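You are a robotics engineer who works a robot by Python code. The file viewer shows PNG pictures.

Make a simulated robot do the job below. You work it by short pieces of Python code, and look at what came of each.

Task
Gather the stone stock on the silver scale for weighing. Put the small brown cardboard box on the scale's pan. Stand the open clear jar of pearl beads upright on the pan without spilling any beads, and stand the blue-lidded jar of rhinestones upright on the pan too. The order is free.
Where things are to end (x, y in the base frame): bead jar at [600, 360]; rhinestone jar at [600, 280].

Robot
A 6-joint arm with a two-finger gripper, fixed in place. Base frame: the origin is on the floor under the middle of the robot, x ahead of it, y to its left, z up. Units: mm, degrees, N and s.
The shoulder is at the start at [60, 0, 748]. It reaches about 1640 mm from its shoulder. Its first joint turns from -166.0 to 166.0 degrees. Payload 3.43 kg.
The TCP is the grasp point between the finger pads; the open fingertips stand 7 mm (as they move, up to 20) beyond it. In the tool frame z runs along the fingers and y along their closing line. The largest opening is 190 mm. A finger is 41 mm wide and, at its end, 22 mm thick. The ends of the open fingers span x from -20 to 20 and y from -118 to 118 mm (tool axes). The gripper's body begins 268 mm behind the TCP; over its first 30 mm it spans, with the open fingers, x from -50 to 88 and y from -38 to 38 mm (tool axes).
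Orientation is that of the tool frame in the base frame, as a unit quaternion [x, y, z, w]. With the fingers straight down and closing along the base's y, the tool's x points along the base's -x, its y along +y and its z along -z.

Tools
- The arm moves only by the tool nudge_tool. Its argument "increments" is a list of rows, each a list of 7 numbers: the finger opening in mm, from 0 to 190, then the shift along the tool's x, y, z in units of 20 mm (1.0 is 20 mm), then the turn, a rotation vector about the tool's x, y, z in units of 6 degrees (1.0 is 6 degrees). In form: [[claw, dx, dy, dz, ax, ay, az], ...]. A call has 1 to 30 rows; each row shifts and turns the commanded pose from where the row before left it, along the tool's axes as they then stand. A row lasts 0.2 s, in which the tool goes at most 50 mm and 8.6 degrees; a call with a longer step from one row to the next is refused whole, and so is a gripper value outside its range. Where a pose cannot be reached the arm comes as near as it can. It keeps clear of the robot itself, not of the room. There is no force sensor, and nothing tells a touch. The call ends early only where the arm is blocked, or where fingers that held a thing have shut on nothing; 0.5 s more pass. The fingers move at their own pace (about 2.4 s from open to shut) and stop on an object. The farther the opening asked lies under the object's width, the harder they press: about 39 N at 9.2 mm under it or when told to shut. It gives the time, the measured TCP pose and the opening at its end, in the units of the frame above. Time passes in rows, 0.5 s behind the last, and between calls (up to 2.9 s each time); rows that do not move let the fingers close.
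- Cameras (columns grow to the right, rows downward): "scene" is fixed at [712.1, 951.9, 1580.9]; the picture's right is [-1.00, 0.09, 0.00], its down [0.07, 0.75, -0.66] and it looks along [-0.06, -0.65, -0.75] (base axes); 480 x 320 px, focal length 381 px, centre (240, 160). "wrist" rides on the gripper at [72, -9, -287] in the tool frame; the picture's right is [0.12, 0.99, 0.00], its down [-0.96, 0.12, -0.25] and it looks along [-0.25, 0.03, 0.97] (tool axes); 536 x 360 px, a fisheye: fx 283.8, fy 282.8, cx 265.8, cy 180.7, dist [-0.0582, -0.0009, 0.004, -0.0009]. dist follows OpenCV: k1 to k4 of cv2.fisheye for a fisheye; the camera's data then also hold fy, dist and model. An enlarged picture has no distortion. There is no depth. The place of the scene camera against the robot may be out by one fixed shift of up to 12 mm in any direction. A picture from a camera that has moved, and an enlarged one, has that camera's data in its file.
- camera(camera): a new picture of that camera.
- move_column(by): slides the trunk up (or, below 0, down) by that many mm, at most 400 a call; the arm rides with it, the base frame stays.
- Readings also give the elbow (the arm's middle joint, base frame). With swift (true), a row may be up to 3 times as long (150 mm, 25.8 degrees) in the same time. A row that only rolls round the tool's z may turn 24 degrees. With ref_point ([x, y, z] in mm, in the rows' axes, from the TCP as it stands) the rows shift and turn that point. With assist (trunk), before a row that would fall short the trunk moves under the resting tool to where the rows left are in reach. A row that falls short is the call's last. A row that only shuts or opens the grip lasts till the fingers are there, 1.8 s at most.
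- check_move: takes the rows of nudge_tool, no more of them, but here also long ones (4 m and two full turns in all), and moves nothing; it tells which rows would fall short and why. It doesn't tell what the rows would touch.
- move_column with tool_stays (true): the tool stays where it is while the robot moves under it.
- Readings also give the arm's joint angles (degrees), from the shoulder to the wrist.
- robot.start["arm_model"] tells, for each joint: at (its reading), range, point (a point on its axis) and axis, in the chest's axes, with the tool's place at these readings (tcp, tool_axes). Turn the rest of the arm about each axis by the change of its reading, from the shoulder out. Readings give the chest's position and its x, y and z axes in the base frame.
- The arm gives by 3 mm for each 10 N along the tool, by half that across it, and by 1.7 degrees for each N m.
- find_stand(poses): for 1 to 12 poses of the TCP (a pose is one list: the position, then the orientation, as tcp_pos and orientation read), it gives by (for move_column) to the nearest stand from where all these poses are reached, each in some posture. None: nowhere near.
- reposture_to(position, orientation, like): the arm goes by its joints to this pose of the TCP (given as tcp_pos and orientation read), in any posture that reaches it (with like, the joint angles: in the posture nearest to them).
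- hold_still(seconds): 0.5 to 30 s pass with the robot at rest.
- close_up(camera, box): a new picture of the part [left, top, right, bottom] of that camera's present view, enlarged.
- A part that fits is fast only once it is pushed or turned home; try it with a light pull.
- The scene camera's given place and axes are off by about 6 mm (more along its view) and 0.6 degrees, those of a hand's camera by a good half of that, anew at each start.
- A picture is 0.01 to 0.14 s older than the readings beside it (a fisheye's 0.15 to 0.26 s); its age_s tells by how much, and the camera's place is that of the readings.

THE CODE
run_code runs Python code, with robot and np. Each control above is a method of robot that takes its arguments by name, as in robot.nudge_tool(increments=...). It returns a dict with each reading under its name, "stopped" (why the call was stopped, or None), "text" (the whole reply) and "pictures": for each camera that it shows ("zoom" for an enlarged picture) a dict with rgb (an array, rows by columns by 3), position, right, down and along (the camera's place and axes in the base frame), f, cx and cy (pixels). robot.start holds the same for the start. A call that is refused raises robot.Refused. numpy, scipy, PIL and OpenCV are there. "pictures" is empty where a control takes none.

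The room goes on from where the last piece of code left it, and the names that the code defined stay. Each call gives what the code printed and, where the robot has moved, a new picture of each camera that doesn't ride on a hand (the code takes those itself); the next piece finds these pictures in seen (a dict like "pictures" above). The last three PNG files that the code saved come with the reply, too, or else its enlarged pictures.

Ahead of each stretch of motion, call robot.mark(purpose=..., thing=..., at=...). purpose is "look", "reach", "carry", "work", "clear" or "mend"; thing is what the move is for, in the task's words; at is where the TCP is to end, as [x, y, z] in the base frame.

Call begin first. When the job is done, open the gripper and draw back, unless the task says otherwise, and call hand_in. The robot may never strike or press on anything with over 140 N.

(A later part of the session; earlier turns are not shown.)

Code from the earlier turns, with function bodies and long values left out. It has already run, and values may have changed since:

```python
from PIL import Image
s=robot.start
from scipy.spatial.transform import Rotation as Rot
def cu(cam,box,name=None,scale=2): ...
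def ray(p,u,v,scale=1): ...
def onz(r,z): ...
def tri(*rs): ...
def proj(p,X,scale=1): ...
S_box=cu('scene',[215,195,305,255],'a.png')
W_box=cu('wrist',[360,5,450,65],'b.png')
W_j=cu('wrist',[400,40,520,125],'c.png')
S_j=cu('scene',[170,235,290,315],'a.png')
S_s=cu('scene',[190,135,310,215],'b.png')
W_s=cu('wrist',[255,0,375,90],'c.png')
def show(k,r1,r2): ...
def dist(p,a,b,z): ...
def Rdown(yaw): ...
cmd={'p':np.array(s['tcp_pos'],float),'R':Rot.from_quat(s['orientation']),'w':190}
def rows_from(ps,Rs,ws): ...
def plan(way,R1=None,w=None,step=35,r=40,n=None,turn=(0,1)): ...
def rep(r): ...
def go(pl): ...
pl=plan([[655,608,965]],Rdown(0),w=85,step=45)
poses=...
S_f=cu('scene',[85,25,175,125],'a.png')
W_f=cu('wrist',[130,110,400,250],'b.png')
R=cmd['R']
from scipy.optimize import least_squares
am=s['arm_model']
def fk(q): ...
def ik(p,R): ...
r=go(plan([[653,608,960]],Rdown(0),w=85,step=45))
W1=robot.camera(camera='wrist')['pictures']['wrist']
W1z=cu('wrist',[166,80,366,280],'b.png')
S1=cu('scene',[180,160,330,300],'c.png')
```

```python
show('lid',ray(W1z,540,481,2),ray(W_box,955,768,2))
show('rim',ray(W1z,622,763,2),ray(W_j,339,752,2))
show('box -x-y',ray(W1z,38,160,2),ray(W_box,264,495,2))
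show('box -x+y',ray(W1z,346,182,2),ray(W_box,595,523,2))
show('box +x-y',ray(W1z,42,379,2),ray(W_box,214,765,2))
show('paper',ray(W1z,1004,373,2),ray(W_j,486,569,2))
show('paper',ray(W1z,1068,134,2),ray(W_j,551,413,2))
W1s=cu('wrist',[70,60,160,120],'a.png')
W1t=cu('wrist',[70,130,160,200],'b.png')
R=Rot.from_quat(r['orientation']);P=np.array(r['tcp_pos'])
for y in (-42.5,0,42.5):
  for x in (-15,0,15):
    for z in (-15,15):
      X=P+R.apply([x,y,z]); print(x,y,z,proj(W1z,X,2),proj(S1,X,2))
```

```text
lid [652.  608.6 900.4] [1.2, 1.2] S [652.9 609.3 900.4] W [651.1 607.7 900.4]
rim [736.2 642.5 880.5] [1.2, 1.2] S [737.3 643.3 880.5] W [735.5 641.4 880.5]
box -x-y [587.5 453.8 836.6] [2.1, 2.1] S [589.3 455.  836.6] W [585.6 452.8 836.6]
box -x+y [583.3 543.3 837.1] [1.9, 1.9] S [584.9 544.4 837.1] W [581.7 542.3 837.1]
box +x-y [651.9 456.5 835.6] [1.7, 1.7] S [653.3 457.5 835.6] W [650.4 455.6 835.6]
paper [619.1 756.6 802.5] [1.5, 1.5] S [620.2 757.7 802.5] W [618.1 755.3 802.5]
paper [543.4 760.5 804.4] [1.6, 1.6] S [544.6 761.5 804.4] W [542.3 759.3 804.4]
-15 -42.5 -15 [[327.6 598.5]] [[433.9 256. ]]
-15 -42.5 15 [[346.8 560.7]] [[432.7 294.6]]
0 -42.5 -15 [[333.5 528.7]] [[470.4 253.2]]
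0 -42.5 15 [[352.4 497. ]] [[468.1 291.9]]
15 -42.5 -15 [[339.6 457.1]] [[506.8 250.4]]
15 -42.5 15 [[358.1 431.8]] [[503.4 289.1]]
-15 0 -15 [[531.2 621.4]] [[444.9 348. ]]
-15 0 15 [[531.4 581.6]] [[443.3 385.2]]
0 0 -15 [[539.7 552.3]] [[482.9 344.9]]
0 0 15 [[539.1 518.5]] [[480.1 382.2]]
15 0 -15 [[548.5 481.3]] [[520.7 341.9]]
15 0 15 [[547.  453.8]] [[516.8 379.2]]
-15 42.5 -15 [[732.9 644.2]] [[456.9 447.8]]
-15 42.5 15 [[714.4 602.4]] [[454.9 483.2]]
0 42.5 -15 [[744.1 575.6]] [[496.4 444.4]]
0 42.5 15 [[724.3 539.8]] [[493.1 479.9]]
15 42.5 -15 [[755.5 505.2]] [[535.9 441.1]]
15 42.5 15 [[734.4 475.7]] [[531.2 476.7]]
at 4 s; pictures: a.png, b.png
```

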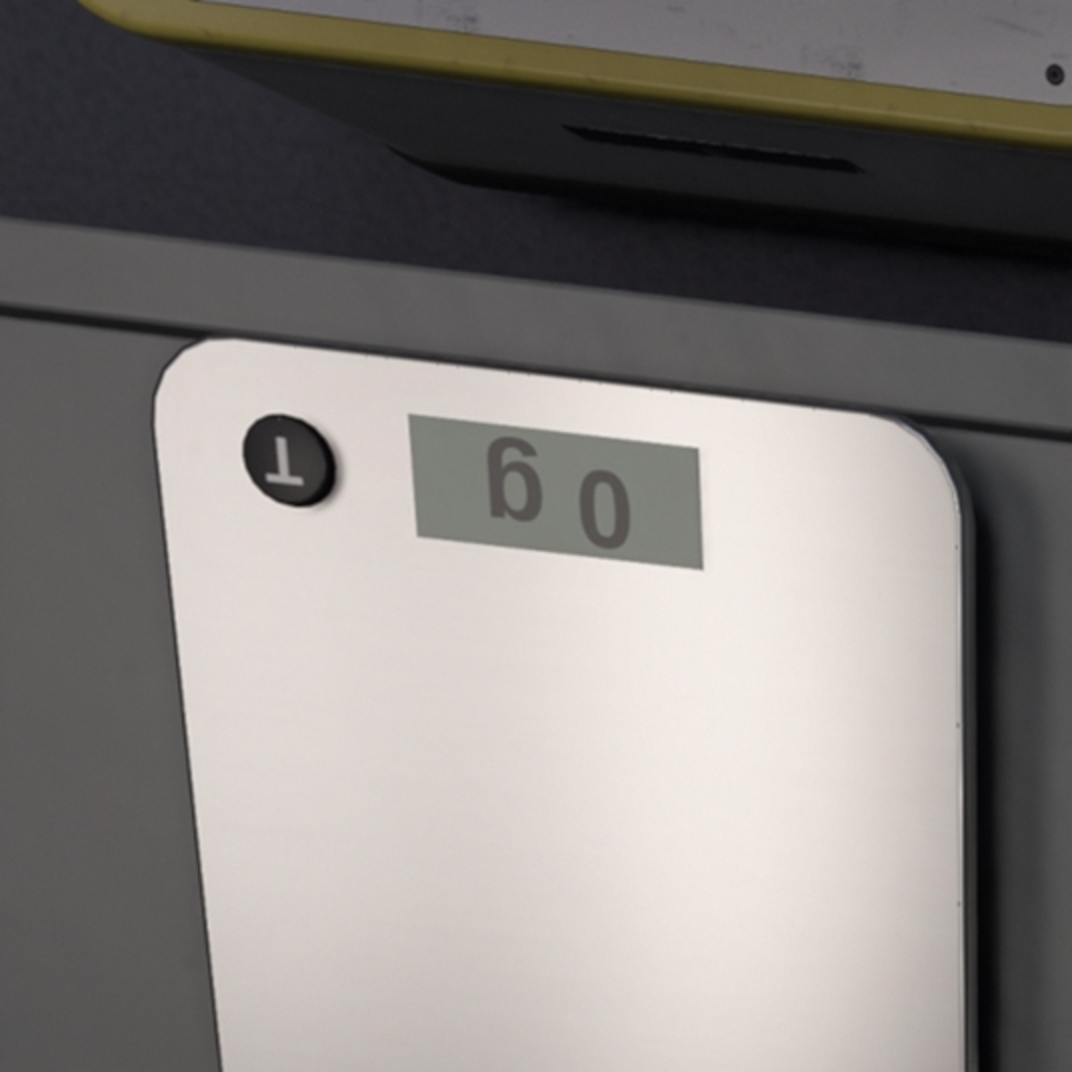

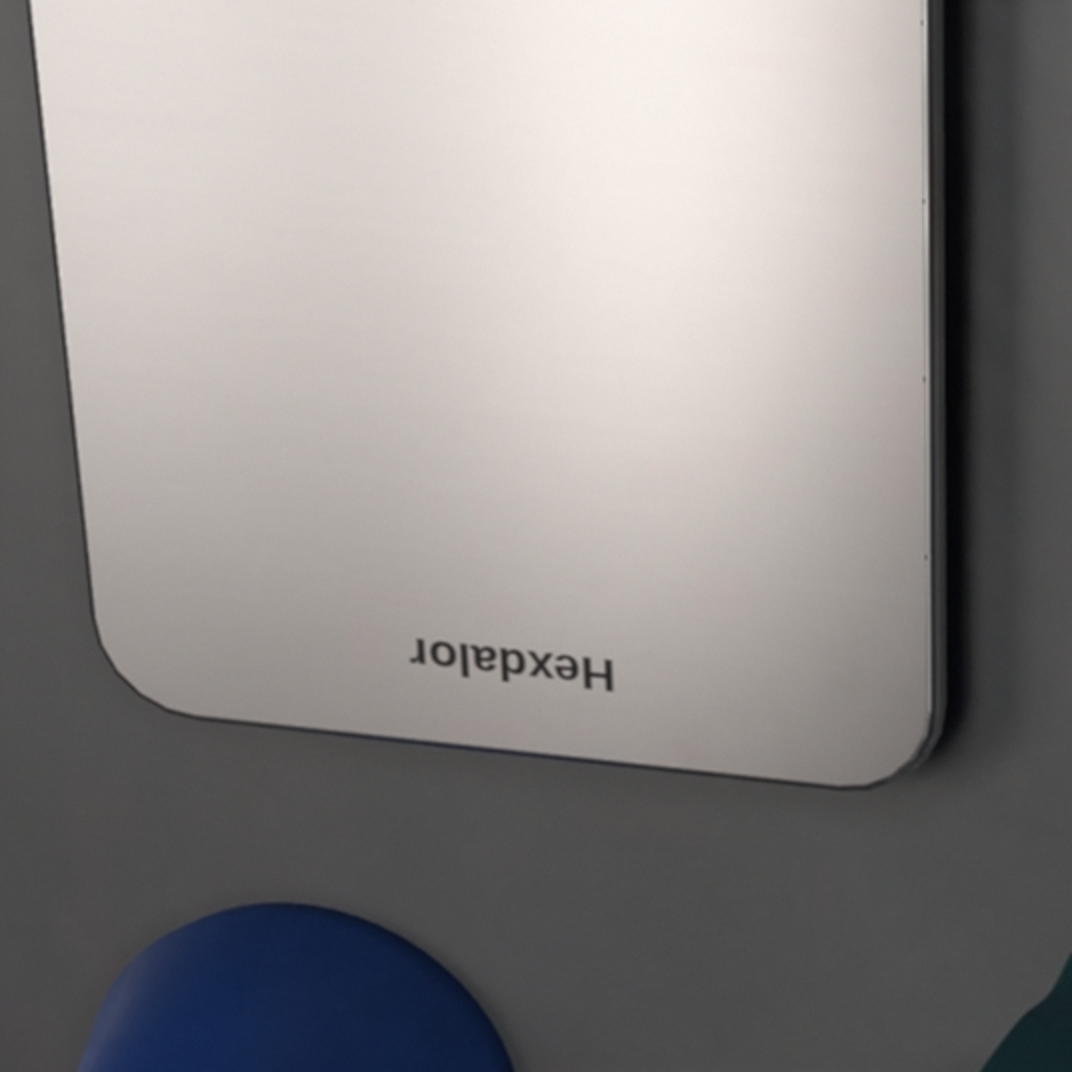

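```python
obs={
'lid':[(W1z,540,481),(W_box,955,768),(S_j,619,171)],
'rim':[(W1z,622,763),(W_j,339,752),(S_j,280,362)],
'b--':[(W1z,38,160),(W_box,264,495),(S_box,568,120)],
'b-+':[(W1z,346,182),(W_box,595,523),(S_box,640,478)],
'b+-':[(W1z,42,379),(W_box,214,765),(S_box,276,148)],
'b++':[(W_box,535,793),(S_box,327,511)],
't_b-+':[(W1z,363,185),(S_box,626,572)],
't_p1':[(W1z,1004,373),(W_j,486,569)],
't_p2':[(W1z,1068,134),(W_j,551,413)],
't_gap':[(W_box,596,313),(S1,706,413)],
'h1':[(W_box,394,154),(S1,781,368)],
'h2':[(W_box,700,195),(S1,824,533)],
's1':[(S_s,658,199),(W_s,441,31),(W1s,418,536)],
's2':[(S_s,685,338),(W_s,692,63),(W1s,704,570)],
's3':[(S_s,728,194),(W1s,408,414)],
's4':[(S_s,758,333),(W1s,699,448)],
'sH':[(S_s,179,348),(W_s,537,789),(W1s,613,659)],
}
def isS(p): return abs(p['position'][2]-1580.9)<.1
def cray(p,u,v,c,scale=2):
    o,d=ray(p,u,v,scale); c=c[6:12] if isS(p) else c[:6]
    B=np.array([p['right'],p['down'],p['along']]).T
    return o+B@c[:3],Rot.from_rotvec(B@np.radians(c[3:6])).apply(d)
def BA():
    names=list(obs); X0=np.array([tri(*[ray(p,u,v,2) for p,u,v in obs[k]])[0] for k in names])
    def f(x):
        c=x[:12];X=x[12:].reshape(-1,3);res=list(c/np.array([2.5]*3+[.3]*3+[8]*3+[.5]*3))
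        for k,P in zip(names,X):
            for p,u,v in obs[k]:
                o,d=cray(p,u,v,c);res+=list(np.cross(P-o,d)/.6)
        for g in 'bts':
            z=np.array([P[2] for k,P in zip(names,X) if k[0]==g]);res+=list((z-z.mean())/.3)
        return res
    x=least_squares(f,np.r_[np.zeros(12),X0.ravel()]);print('cost',x.cost,np.round(x.x[:12],2).tolist())
    D=dict(zip(names,x.x[12:].reshape(-1,3)))
    for k in D: print(k,D[k])
    return x.x[:12],D
C,D=BA()
```

```text
cost 14803.523034165617 [6.45, 0.52, -11.4, -1.81, 4.33, -0.84, -42.46, 50.69, 143.57, 0.5, 4.67, -6.32]
lid [651.  638.2 940. ]
rim [724.  671.6 931.1]
b-- [593.4 494.2 864.8]
b-+ [588.  576.  867.1]
b+- [651.8 500.2 864.8]
b++ [643.7 579.5 866.7]
t_b-+ [591.9 583.3 855. ]
t_p1 [615.9 784.9 855. ]
t_p2 [543.3 786.  855.1]
t_gap [530.8 574.7 853.4]
h1 [475.4 529.9 799. ]
h2 [479.4 612.  816.3]
s1 [560.7 333.5 812.5]
s2 [558.7 390.9 813.7]
s3 [542.4 335.8 812.9]
s4 [540.6 389.3 813. ]
sH [664.7 385.1 809.9]
at 4 s; pictures: none, as the robot has not moved
```

```python
for k in obs: print(k,tri(*[ray(p,u,v,2) for p,u,v in obs[k]]),[onz(ray(p,u,v,2),816) for p,u,v in obs[k]])
for p in (W1s,W1t): print({a:b for a,b in p.items() if a!='rgb'})
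```

```text
lid (array([656.7, 608.8, 898.7]), [3.3, 5.9, 8.9]) [array([670.9, 611.4, 816. ]), array([619.3, 675.4, 816. ]), array([659.9, 568. , 816. ])]
rim (array([741.3, 642.4, 879.6]), [3.5, 6.0, 9.0]) [array([765.2, 650.8, 816. ]), array([723.4, 695.5, 816. ]), array([753.7, 613.6, 816. ])]
b-- (array([591.3, 453.8, 835.7]), [2.2, 5.8, 7.5]) [array([589.8, 447.7, 816. ]), array([576.2, 461.2, 816. ]), array([595.9, 442.3, 816. ])]
b-+ (array([587.9, 543.2, 836.3]), [3.1, 6.2, 8.8]) [array([585.2, 541.5, 816. ]), array([571.9, 554.5, 816. ]), array([593.6, 533.5, 816. ])]
b+- (array([655.9, 456.2, 835.4]), [2.7, 5.4, 7.6]) [array([656.8, 450.7, 816. ]), array([643.9, 463.7, 816. ]), array([662.2, 443.6, 816. ])]
b++ (array([654.9, 545. , 838.6]), [7.1, 7.1]) [array([640. , 557.4, 816. ]), array([660.2, 535.1, 816. ])]
t_b-+ (array([590.7, 540.9, 784.9]), [5.1, 5.1]) [array([585.5, 546.7, 816. ]), array([599.9, 554.9, 816. ])]
t_p1 (array([619.1, 756.6, 802.5]), [1.5, 1.5]) [array([619. , 752.9, 816. ]), array([623.1, 742.7, 816. ])]
t_p2 (array([543.4, 760.5, 804.4]), [1.6, 1.6]) [array([545.5, 757.3, 816. ]), array([548.2, 748.5, 816. ])]
t_gap (array([520.7, 551.8, 795.9]), [7.7, 7.7]) [array([523.5, 540.1, 816. ]), array([533. , 565.4, 816. ])]
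h1 (array([464.1, 505.7, 750.1]), [8.2, 8.2]) [array([494.9, 476. , 816. ]), array([491.3, 544.8, 816. ])]
h2 (array([463.9, 598.9, 750.5]), [8.6, 8.6]) [array([494.1, 559.8, 816. ]), array([491.3, 630.2, 816. ])]
s1 (array([557. , 291.6, 812.8]), [6.6, 5.5, 1.8]) [array([564.3, 296.5, 816. ]), array([552.6, 290. , 816. ]), array([555.6, 294.9, 816. ])]
s2 (array([556.9, 351.8, 813.6]), [7.0, 5.7, 1.9]) [array([564.5, 355.8, 816. ]), array([551.9, 350.3, 816. ]), array([555.3, 354.2, 816. ])]
s3 (array([529. , 260.7, 771.5]), [2.6, 2.6]) [array([540.7, 296.5, 816. ]), array([532. , 294.4, 816. ])]
s4 (array([531.2, 334.7, 786. ]), [3.5, 3.5]) [array([540.8, 355.9, 816. ]), array([531.6, 353.9, 816. ])]
sH (array([670.5, 337.4, 804.6]), [55.7, 40.6, 95.4]) [array([725.9, 344.7, 816. ]), array([713.5, 341.6, 816. ]), array([575.5, 334.4, 816. ])]
{'position': array([ 579.2,  600.4, 1246.4]), 'right': array([-0.1,  1. , -0. ]), 'down': array([1. , 0.1, 0.3]), 'along': array([ 0.3,  0. , -1. ]), 'f': 962.5, 'cx': 923.5, 'cy': 665.0, 'age_s': 0.22}
{'position': array([ 579.2,  600.4, 1246.4]), 'right': array([-0.1,  1. , -0. ]), 'down': array([1. , 0.1, 0.3]), 'along': array([ 0.3,  0. , -1. ]), 'f': 1114.2, 'cx': 976.0, 'cy': 346.9, 'age_s': 0.22}
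at 4 s; pictures: none, as the robot has not moved
```

```python
obs['sH'][2]=(W1t,613,659)
C,D=BA()
for k,uv in [('b+-',(152,803)),('b--',(193,558)),('b++',(450,828))]:
    print(tri(cray(W_box,*uv,C),(D[k],np.array([0,0,1.]))))
print(tri(cray(S_box,626,572,C),(D['b-+'],np.array([0,0,1.]))))
zs=D['s1'][2]
for uv in [(105,160),(150,113),(690,82),(742,110),(811,430),(770,470),(160,512),(117,470),(682,139)]:
    print(uv,onz(cray(S_s,*uv,C),zs))
```

```text
cost 8.976637035306853 [-0.3, 0.48, -0.18, -0.19, -0.51, 0.38, 4.66, 3.4, 0.85, 0.42, 0.19, -0.48]
lid [656.2 606.4 896.7]
rim [741.2 639.4 877.3]
b-- [590.1 451.  834.8]
b-+ [587.  540.6 834.7]
b+- [654.8 453.  834.7]
b++ [652.4 542.7 834.8]
t_b-+ [587.4 540.5 794.6]
t_p1 [624.3 756.7 794.6]
t_p2 [547.3 762.2 794.6]
t_gap [518.2 549.7 794.4]
h1 [461.  503.3 747.9]
h2 [461.  596.8 747.8]
s1 [555.  288.7 813.4]
s2 [555.1 348.9 813.5]
s3 [531.2 288.5 813.4]
s4 [531.2 348.8 813.4]
sH [717.  339.  813.4]
(array([654.7, 453. , 795.9]), [0.1, 0.1])
(array([590. , 450.9, 794.4]), [0.1, 0.1])
(array([652.1, 542.5, 796.7]), [0.3, 0.3])
(array([587.1, 540.6, 795.3]), [0.1, 0.1])
(105, 160) [739.1 255.9 813.4]
(150, 113) [723.1 235.3 813.4]
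(690, 82) [536.  236.  813.4]
(742, 110) [520.2 250.6 813.4]
(811, 430) [521.1 388.8 813.4]
(770, 470) [536.6 403.1 813.4]
(160, 512) [726.  403.2 813.4]
(117, 470) [738.7 386.2 813.4]
(682, 139) [542.8 262.4 813.4]
at 4 s; pictures: none, as the robot has not moved
```

```python
fixed=[(W1z,540,564,P+R.apply([0,0,-18]))]
def BA():
    names=list(obs); X0=np.array([tri(*[ray(p,u,v,2) for p,u,v in obs[k]])[0] for k in names])
    def f(x):
        c=x[:12];X=x[12:].reshape(-1,3);res=list(c/np.array([2.5]*3+[.3]*3+[8]*3+[.5]*3))
        for k,P in zip(names,X):
            for p,u,v in obs[k]:
                o,d=cray(p,u,v,c);res+=list(np.cross(P-o,d)/.6)
        for p,u,v,P in fixed:
            o,d=cray(p,u,v,c);res+=list(np.cross(P-o,d)/.6)
        for g in 'bts':
            z=np.array([P[2] for k,P in zip(names,X) if k[0]==g]);res+=list((z-z.mean())/.3)
        return res
    x=least_squares(f,np.r_[np.zeros(12),X0.ravel()]);print('cost',x.cost,np.round(x.x[:12],2).tolist())
    D=dict(zip(names,x.x[12:].reshape(-1,3)))
    for k in D: print(k,D[k])
    return x.x[:12],D
C,D=BA()
from PIL import ImageDraw
def overlay(p,circles,name):
    im=Image.fromarray(p['rgb']); im=im.resize((im.width*2,im.height*2),Image.BICUBIC);d=ImageDraw.Draw(im)
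    c=C[6:12] if isS(p) else C[:6]
    B=np.array([p['right'],p['down'],p['along']]).T;Q=Rot.from_rotvec(B@np.radians(c[3:]))
    q=dict(p);q.update(position=p['position']+B@c[:3],right=Q.apply(p['right']),down=Q.apply(p['down']),along=Q.apply(p['along']))
    for (x,y,z,rr) in circles:
        t=np.linspace(0,2*np.pi,60);uv=proj(q,np.stack([x+rr*np.cos(t),y+rr*np.sin(t),z+0*t],1),2)
        d.line([tuple(a) for a in uv],fill=(255,255,0),width=1)
    im.save(name)
zt=D['t_p1'][2]
cs=[(*D['lid'][:2],z,29) for z in (zt,zt+35,zt+70)]+[(*D['lid'],24.5)]+[(*D['rim'][:2],z,29) for z in (zt,zt+35,zt+70)]+[(*D['rim'],24.5)]
overlay(S_j,cs,'a.png');overlay(W_box,cs,'b.png')
```

```text
cost 10.289765959627148 [2.3, -2.15, -0.11, -0.14, -0.51, 0.39, 7.15, 4.9, 0.27, 0.39, 0.24, -0.51]
lid [653.1 608.6 896.2]
rim [738.  641.6 876.7]
b-- [586.9 453.3 834.2]
b-+ [583.8 542.9 834.2]
b+- [651.6 455.4 834.2]
b++ [649.2 545.  834.2]
t_b-+ [584.2 542.8 794.2]
t_p1 [621.1 758.8 794.2]
t_p2 [544.2 764.4 794.2]
t_gap [515.  552.1 794. ]
h1 [457.7 505.7 747.5]
h2 [457.7 599.1 747.4]
s1 [551.7 291.  812.8]
s2 [551.8 351.2 812.8]
s3 [527.9 290.8 812.8]
s4 [527.9 351.1 812.8]
sH [713.7 341.4 812.8]
at 4 s; pictures: a.png, b.png
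```

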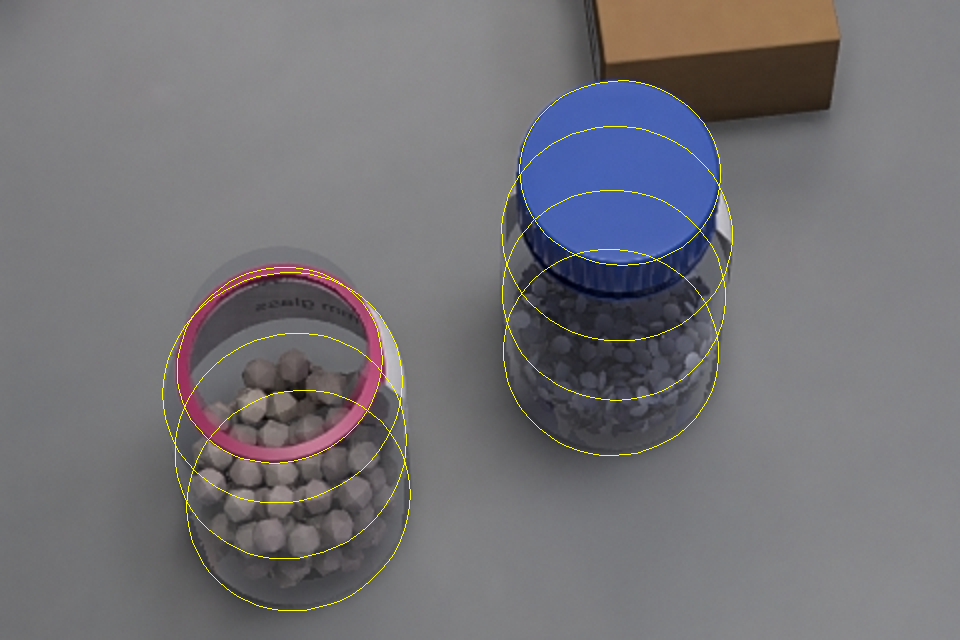

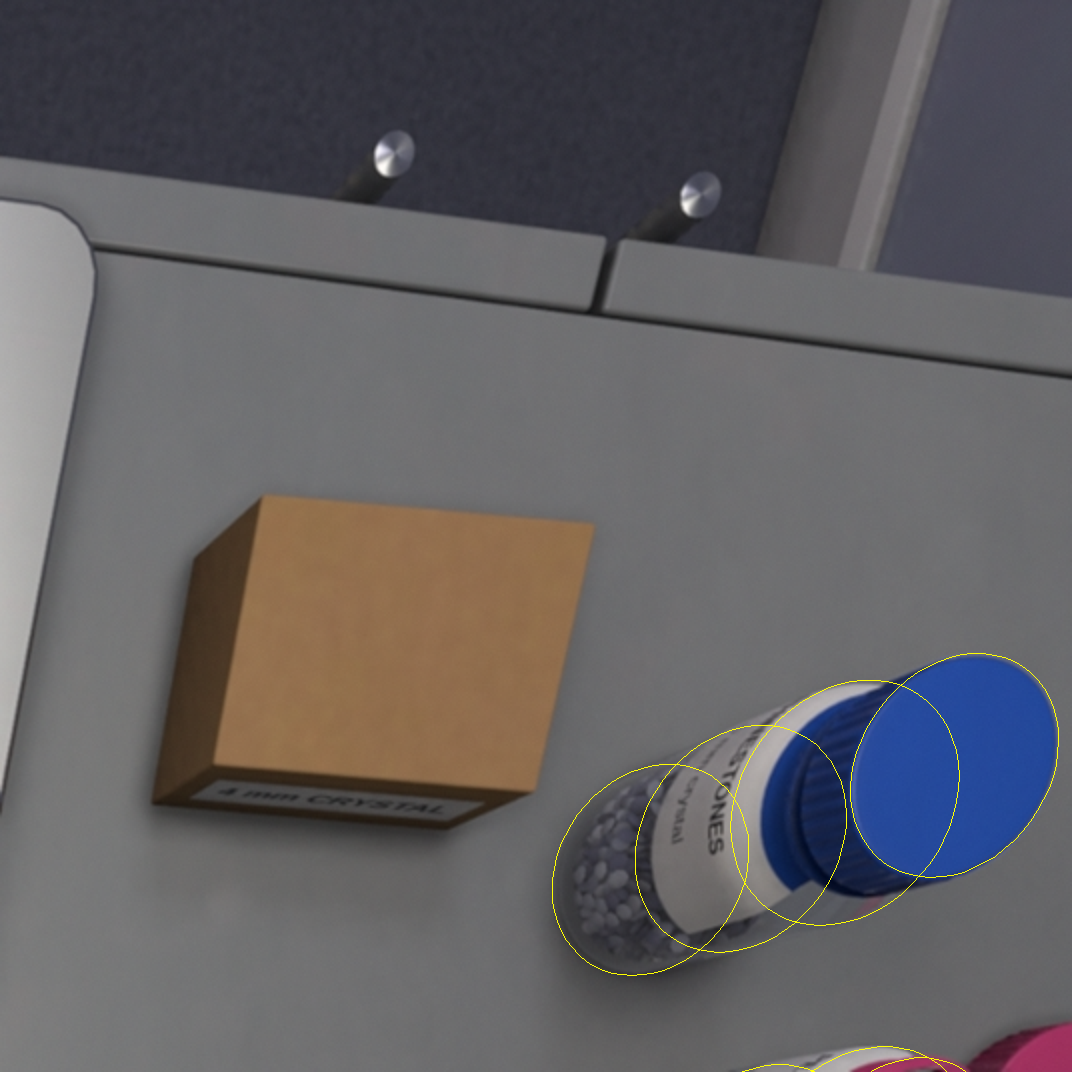

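```python
def add(pl,w,n=1):
    ps,Rs,ws=pl
    return np.vstack([ps]+[ps[-1]]*n),list(Rs)+[Rs[-1]]*n,list(ws)+[w]*n
pl=plan([[653.5,608.3,849]],w=74,step=25)
pl=add(add(pl,74,1),50,3)
r=go(pl)
W2z=cu('wrist',[186,90,346,250],'a.png')
S2=cu('scene',[180,200,330,300],'b.png')
```

```text
{'clock': 6.6, 'tcp_pos': [653.0, 607.6, 849.0], 'orientation': [0.0, 1.0, -0.002, 0.0], 'width': 56.0, 'joint angles': [-45.8, 25.4, 0.0, 81.5, -0.1, 73.3, 45.8], 'stopped': None}
cmd [653.5 608.3 849. ]
at 7 s; pictures: scene, a.png, b.png
```

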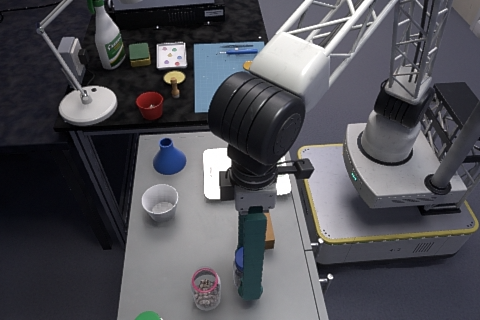

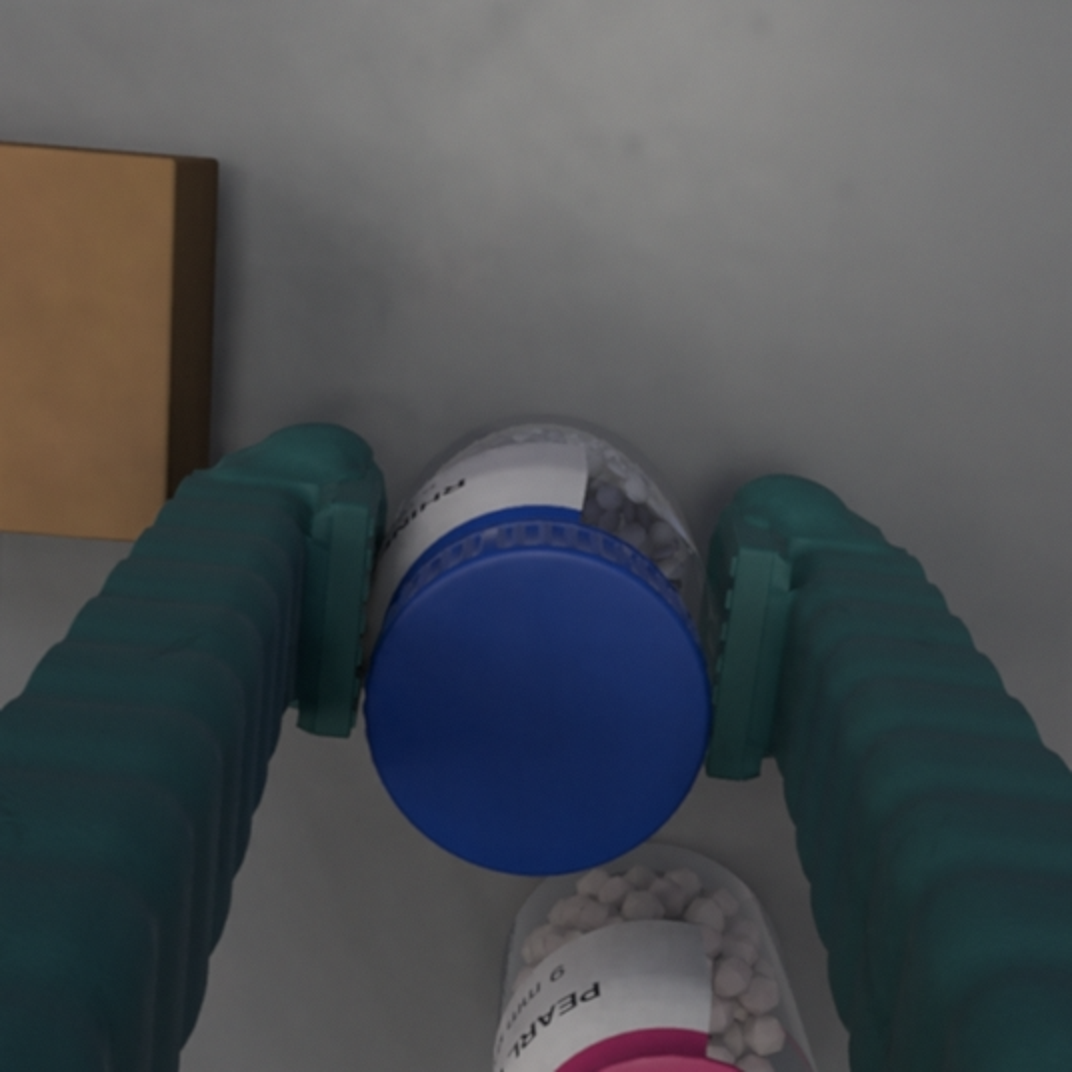

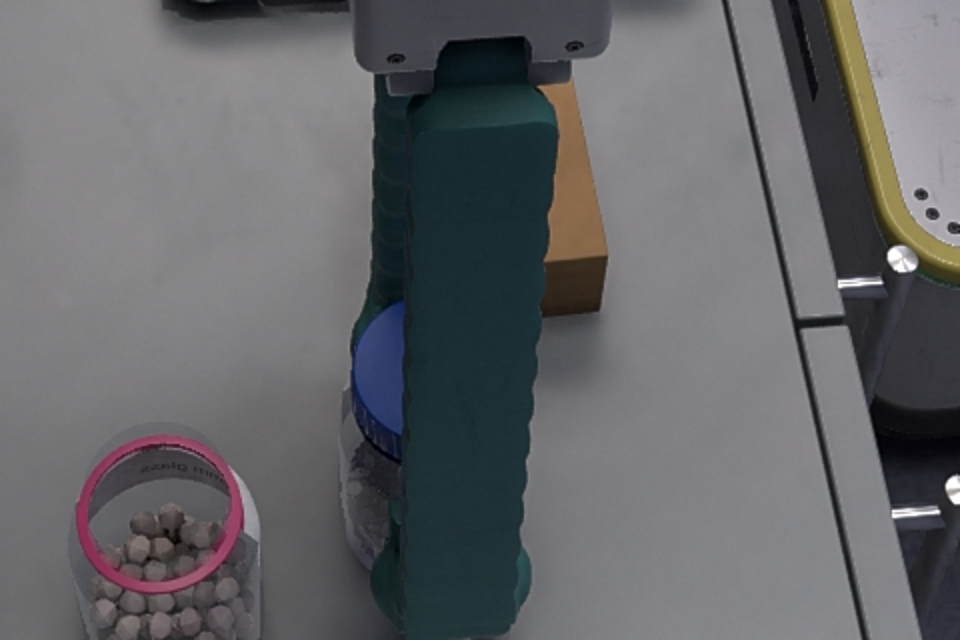

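```python
print('lid now',onz(cray(W2z,538,711,C),896.2))
robot.mark(purpose='carry',thing='blue-lidded jar of rhinestones',at=[600,280,867.5])
r=go(plan([[653.5,608.3,930],[600,280,930],[600,280,867.6]],step=38,r=45))
W3z=cu('wrist',[186,90,346,250],'a.png')
S3=cu('scene',[190,125,310,205],'b.png')
```

```text
lid now [654.9 608.2 896.2]
{'clock': 11.1, 'tcp_pos': [600.5, 281.4, 895.9], 'orientation': [-0.001, 1.0, -0.003, 0.006], 'width': 53.1, 'joint angles': [-27.9, 5.0, 0.0, 105.7, -0.7, 68.8, 28.2], 'stopped': 'stopped in row 18: the arm was blocked; the commanded pose is now the measured one'}
cmd [600.  280.  867.6]
at 11 s; pictures: scene, a.png, b.png
```

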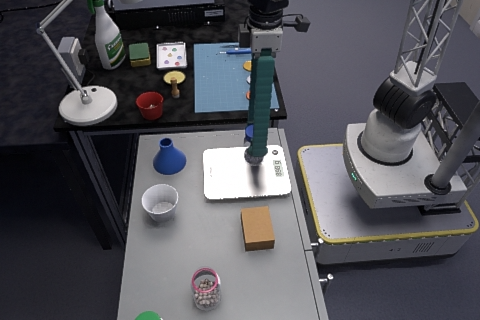

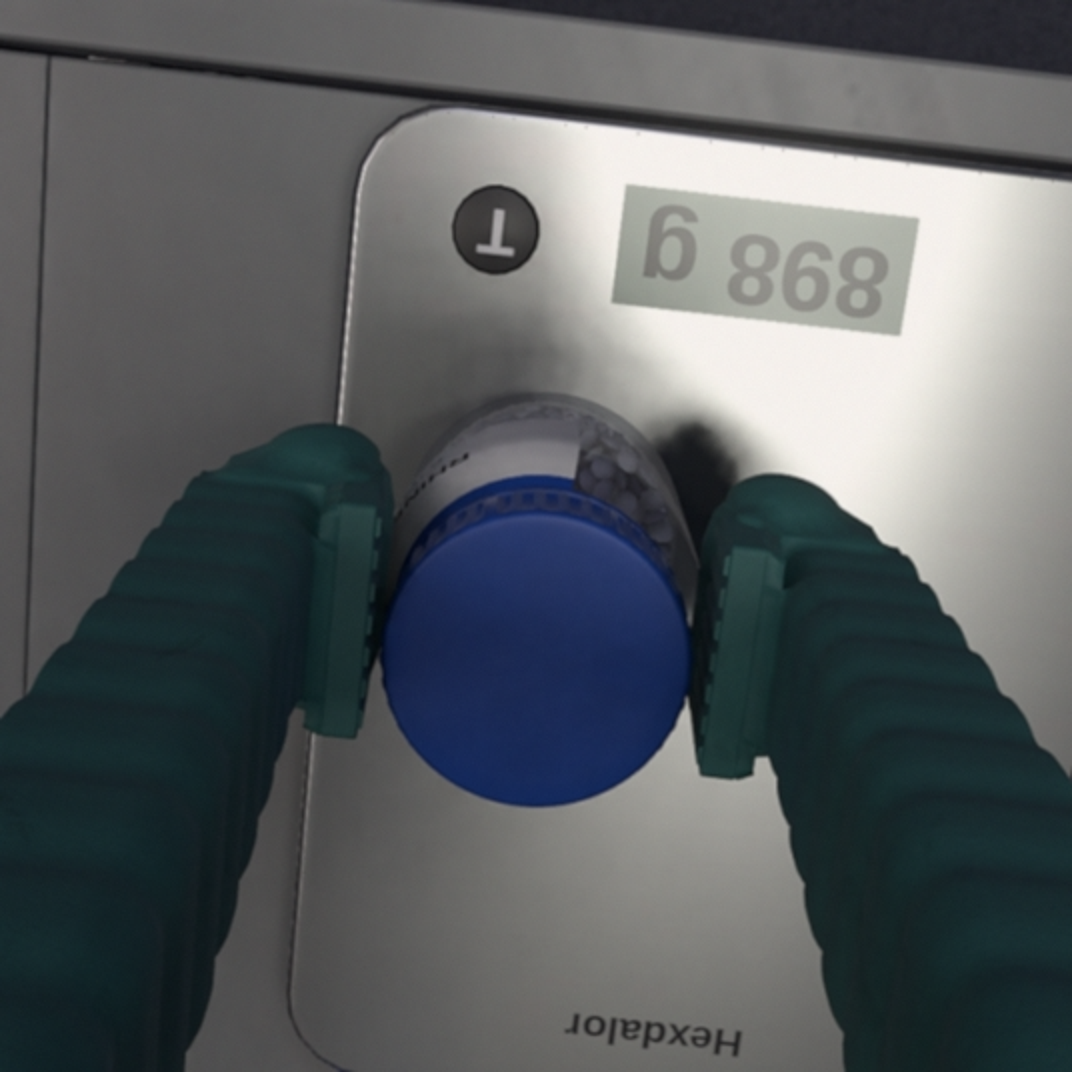

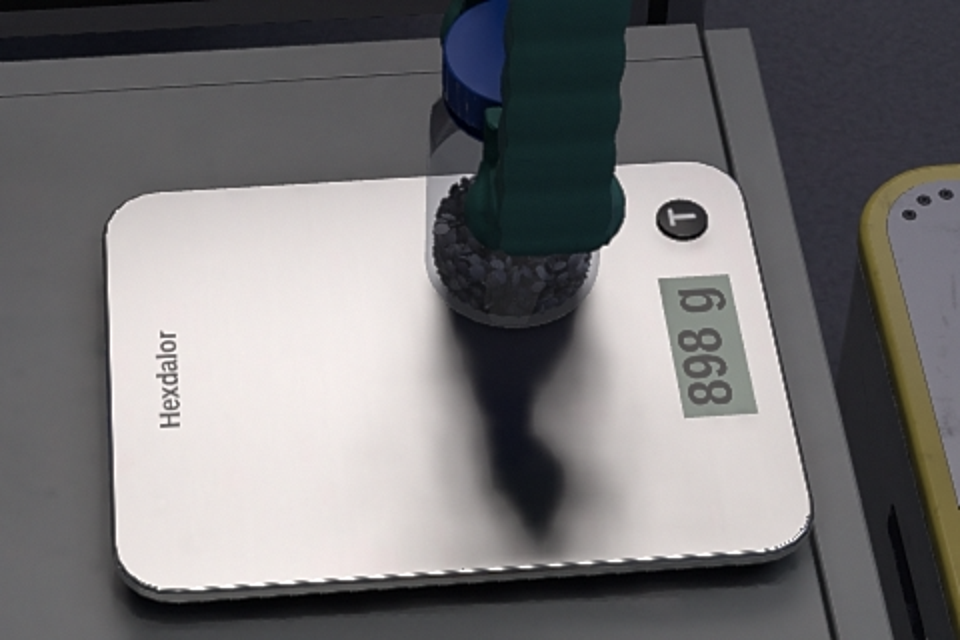

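```python
cmd.update(p=np.array(r['tcp_pos']),R=Rot.from_quat(r['orientation']))
print(r['text'])
print('lid',onz(cray(W3z,538,658,C),914.8), np.linalg.norm(onz(cray(W3z,384,650,C),914.8)-onz(cray(W3z,692,665,C),914.8)))
L=onz(cray(W3z,538,658,C),914.8)
overlay(S3,[(*L[:2],812.8,29),(*L[:2],880,29),(*L,24.5)],'a.png')
S_box2=cu('scene',[215,195,305,255],'b.png')
W3=robot.camera(camera='wrist')['pictures']['wrist']
Image.fromarray(W3['rgb']).resize((1072,720),Image.LANCZOS).save('c.png')
```

```text
clock: 11.1
tcp_pos: [600.5, 281.4, 895.9]
orientation: [-0.001, 1.0, -0.003, 0.006]
width: 53.1
joint angles: [-27.9, 5.0, 0.0, 105.7, -0.7, 68.8, 28.2]
elbow: [155.2, 53.8, 1449.2]
joints allow a turn about the tool's z of: [140.0, -200.0]
trunk travel left (down, up): [-124.0, 116.0]
chest position: [-0.1, -0.2, 748.4]
chest axes: [[1.0, -0.0002, 0.0001], [0.0002, 1.0, -0.0001], [-0.0001, 0.0001, 1.0]]
stopped in row 18: the arm was blocked; the commanded pose is now the measured one
lid [603.4 281.  914.8] 48.87424239129326
at 11 s; pictures: a.png, b.png, c.png
```

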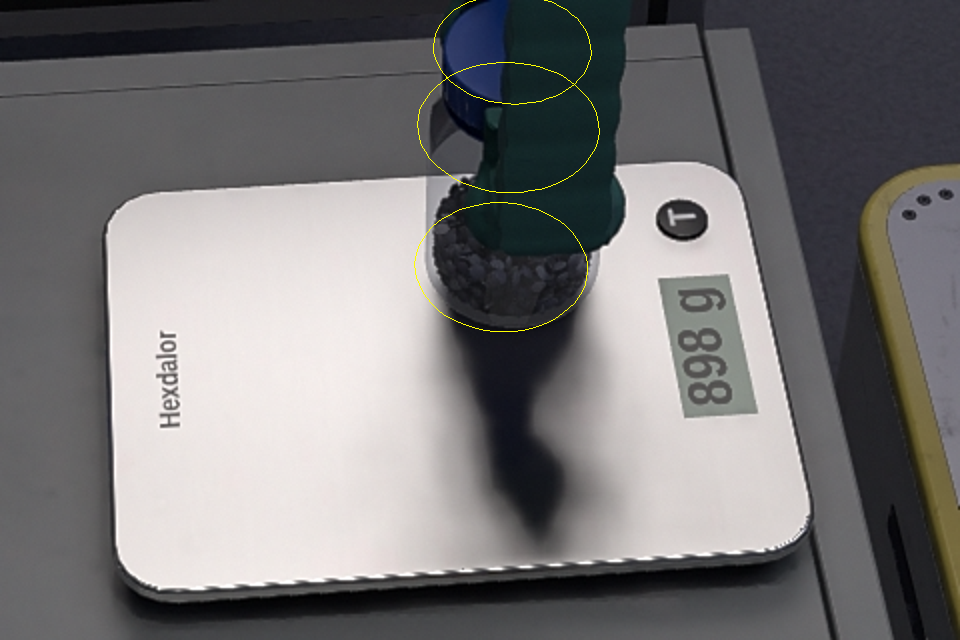

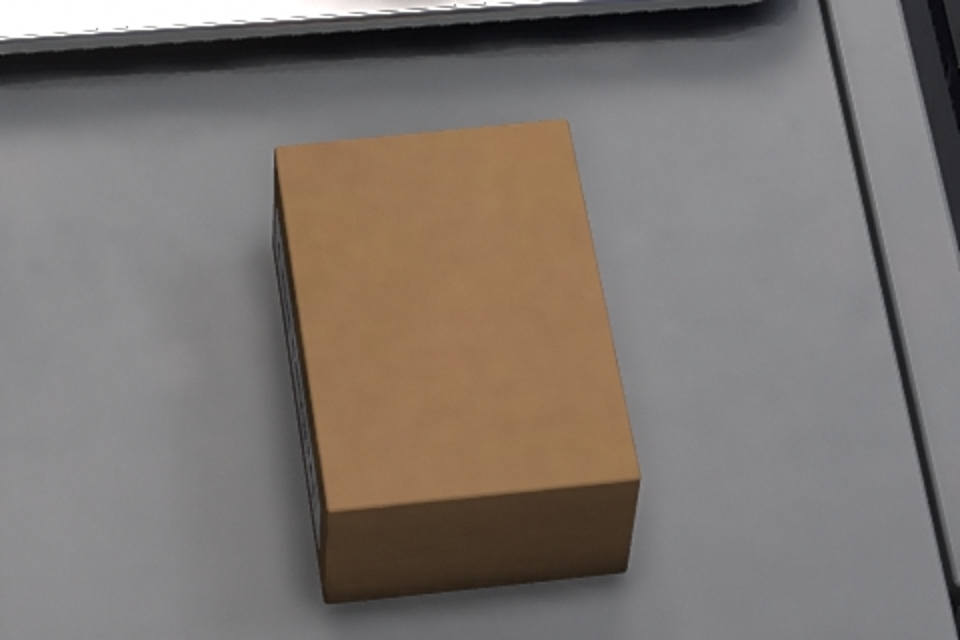

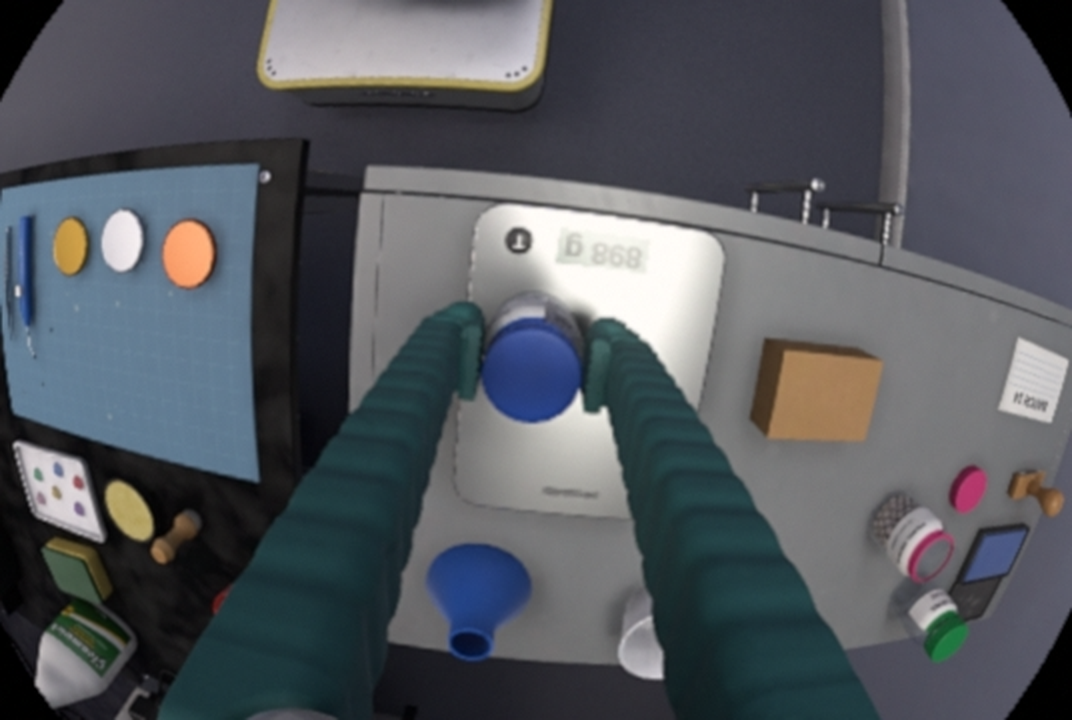

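```python
robot.mark(purpose='clear',thing='blue-lidded jar of rhinestones',at=[600.5,281.4,896])
r=go(([cmd['p']],[cmd['R']],[80]))
W4z=cu('wrist',[186,90,346,250],'a.png')
robot.mark(purpose='reach',thing='open clear jar of pearl beads',at=[738,641.6,830])
pl=plan([[600.5,281.4,985],[738,641.6,965],[738,641.6,925]],Rdown(90),w=80,step=36,r=40,turn=(.22,.92))
rw=np.array(rows_from(*pl));print(len(rw),np.abs(rw[:,6]).max()*6,np.linalg.norm(rw[:,1:4],axis=1).max()*20)
r=go(pl)
W5z=cu('wrist',[186,90,346,250],'b.png')
W5=robot.camera(camera='wrist')['pictures']['wrist']
S5=cu('scene',[190,115,325,205],'c.png')
```

```text
{'clock': 12.1, 'tcp_pos': [600.3, 283.0, 895.7], 'orientation': [0.0, 1.0, -0.003, 0.007], 'width': 79.8, 'joint angles': [-28.1, 5.0, 0.0, 105.6, -0.7, 68.9, 28.3], 'stopped': None}
cmd [600.5 281.4 895.9]
21 7.617366036382597 34.61483608562995
{'clock': 16.6, 'tcp_pos': [738.4, 641.6, 928.6], 'orientation': [-0.707, 0.707, 0.003, 0.0], 'width': 79.8, 'joint angles': [-43.3, 32.5, 0.0, 60.2, 0.3, 87.4, -46.7], 'stopped': None}
cmd [738.  641.6 925. ]
at 17 s; pictures: scene, a.png, b.png, c.png
```

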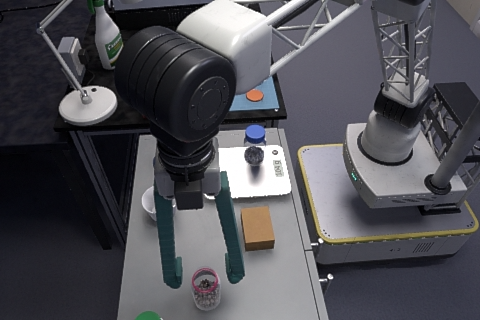

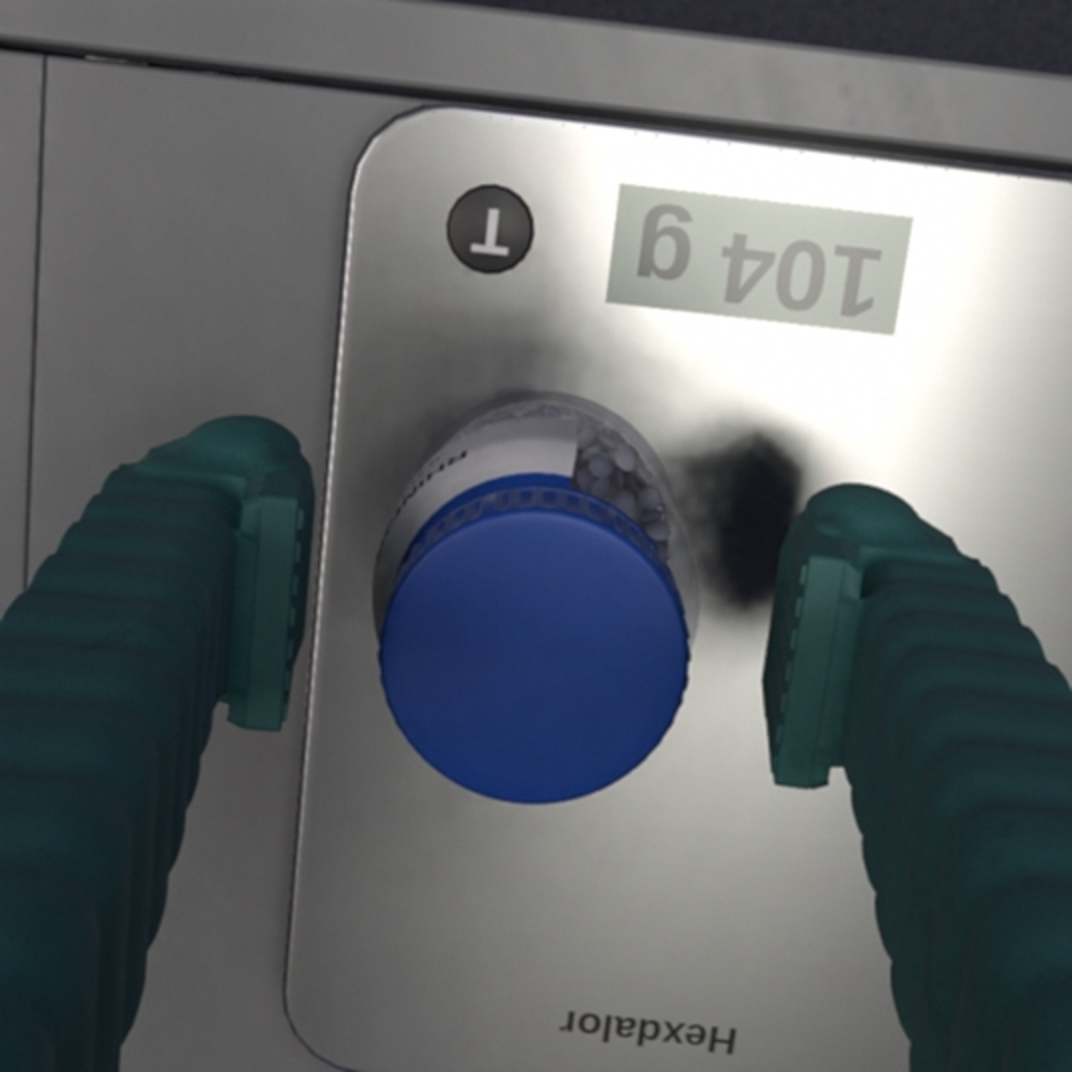

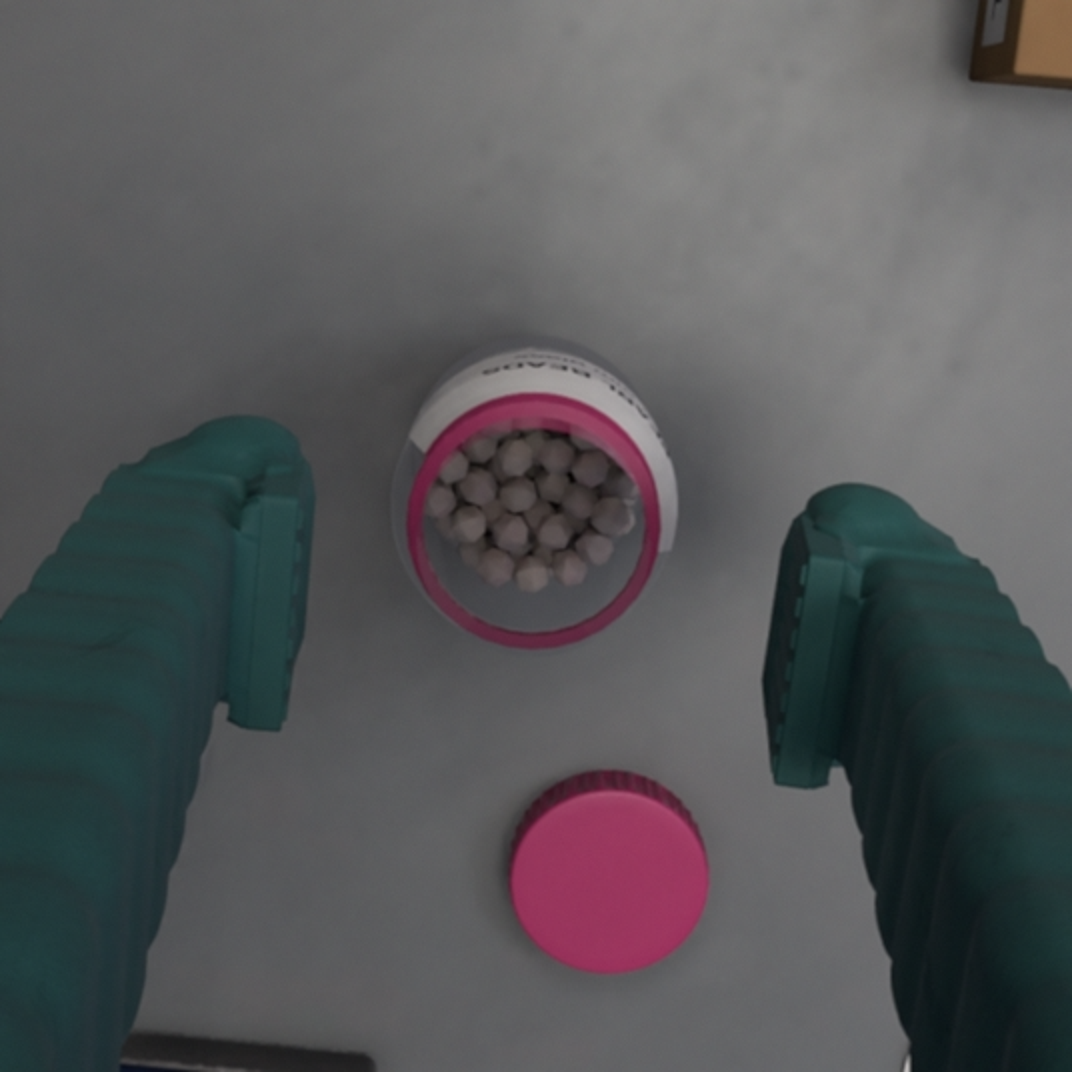

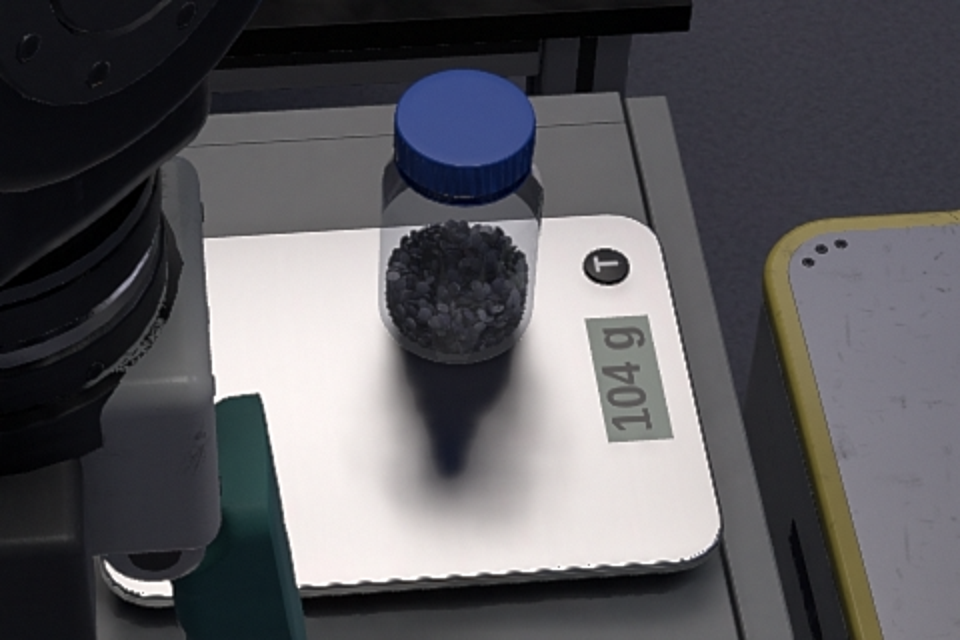

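```python
print(r['text'])
print('rim',onz(cray(W5z,534,526,C),876.7),onz(ray(W5z,534,526,2),876.7))
print('lid',onz(cray(S5,465,119,C),914.8),onz(cray(W4z,535,656,C),914.8))
S6=cu('scene',[130,210,295,320],'a.png')
S6b=cu('scene',[160,245,257,310],'b.png')
P5=np.array(r['tcp_pos']);R5=Rot.from_quat(r['orientation'])
im=Image.open('b.png');d=ImageDraw.Draw(im)
def cproj(p,X):
    c=C[6:12] if isS(p) else C[:6]
    B=np.array([p['right'],p['down'],p['along']]).T;Q=Rot.from_rotvec(B@np.radians(c[3:]))
    q=dict(p);q.update(position=p['position']+B@c[:3],right=Q.apply(p['right']),down=Q.apply(p['down']),along=Q.apply(p['along']))
    return proj(q,X,2)
for y in (-40,40):
    X=P5+R5.apply([[-15,y,-18],[15,y,-18],[15,y,18],[-15,y,18],[-15,y,-18]])
    d.line([tuple(a) for a in cproj(S6b,X)],fill=(255,255,0))
im.save('b.png')
```

```text
clock: 16.6
tcp_pos: [738.4, 641.6, 928.6]
orientation: [-0.707, 0.707, 0.003, 0.0]
width: 79.8
joint angles: [-43.3, 32.5, 0.0, 60.2, 0.3, 87.4, -46.7]
elbow: [365.2, 288.7, 1319.4]
joints allow a turn about the tool's z of: [210.0, -120.0]
trunk travel left (down, up): [-124.0, 116.0]
chest position: [0.0, -0.1, 748.8]
chest axes: [[1.0, 0.0, -0.0001], [0.0, 1.0, -0.0003], [0.0001, 0.0003, 1.0]]
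rim [740.3 637.  876.7] [739.5 638.3 876.7]
lid [600.4 283.9 914.8] [603.9 282.8 914.8]
at 17 s; pictures: a.png, b.png
```

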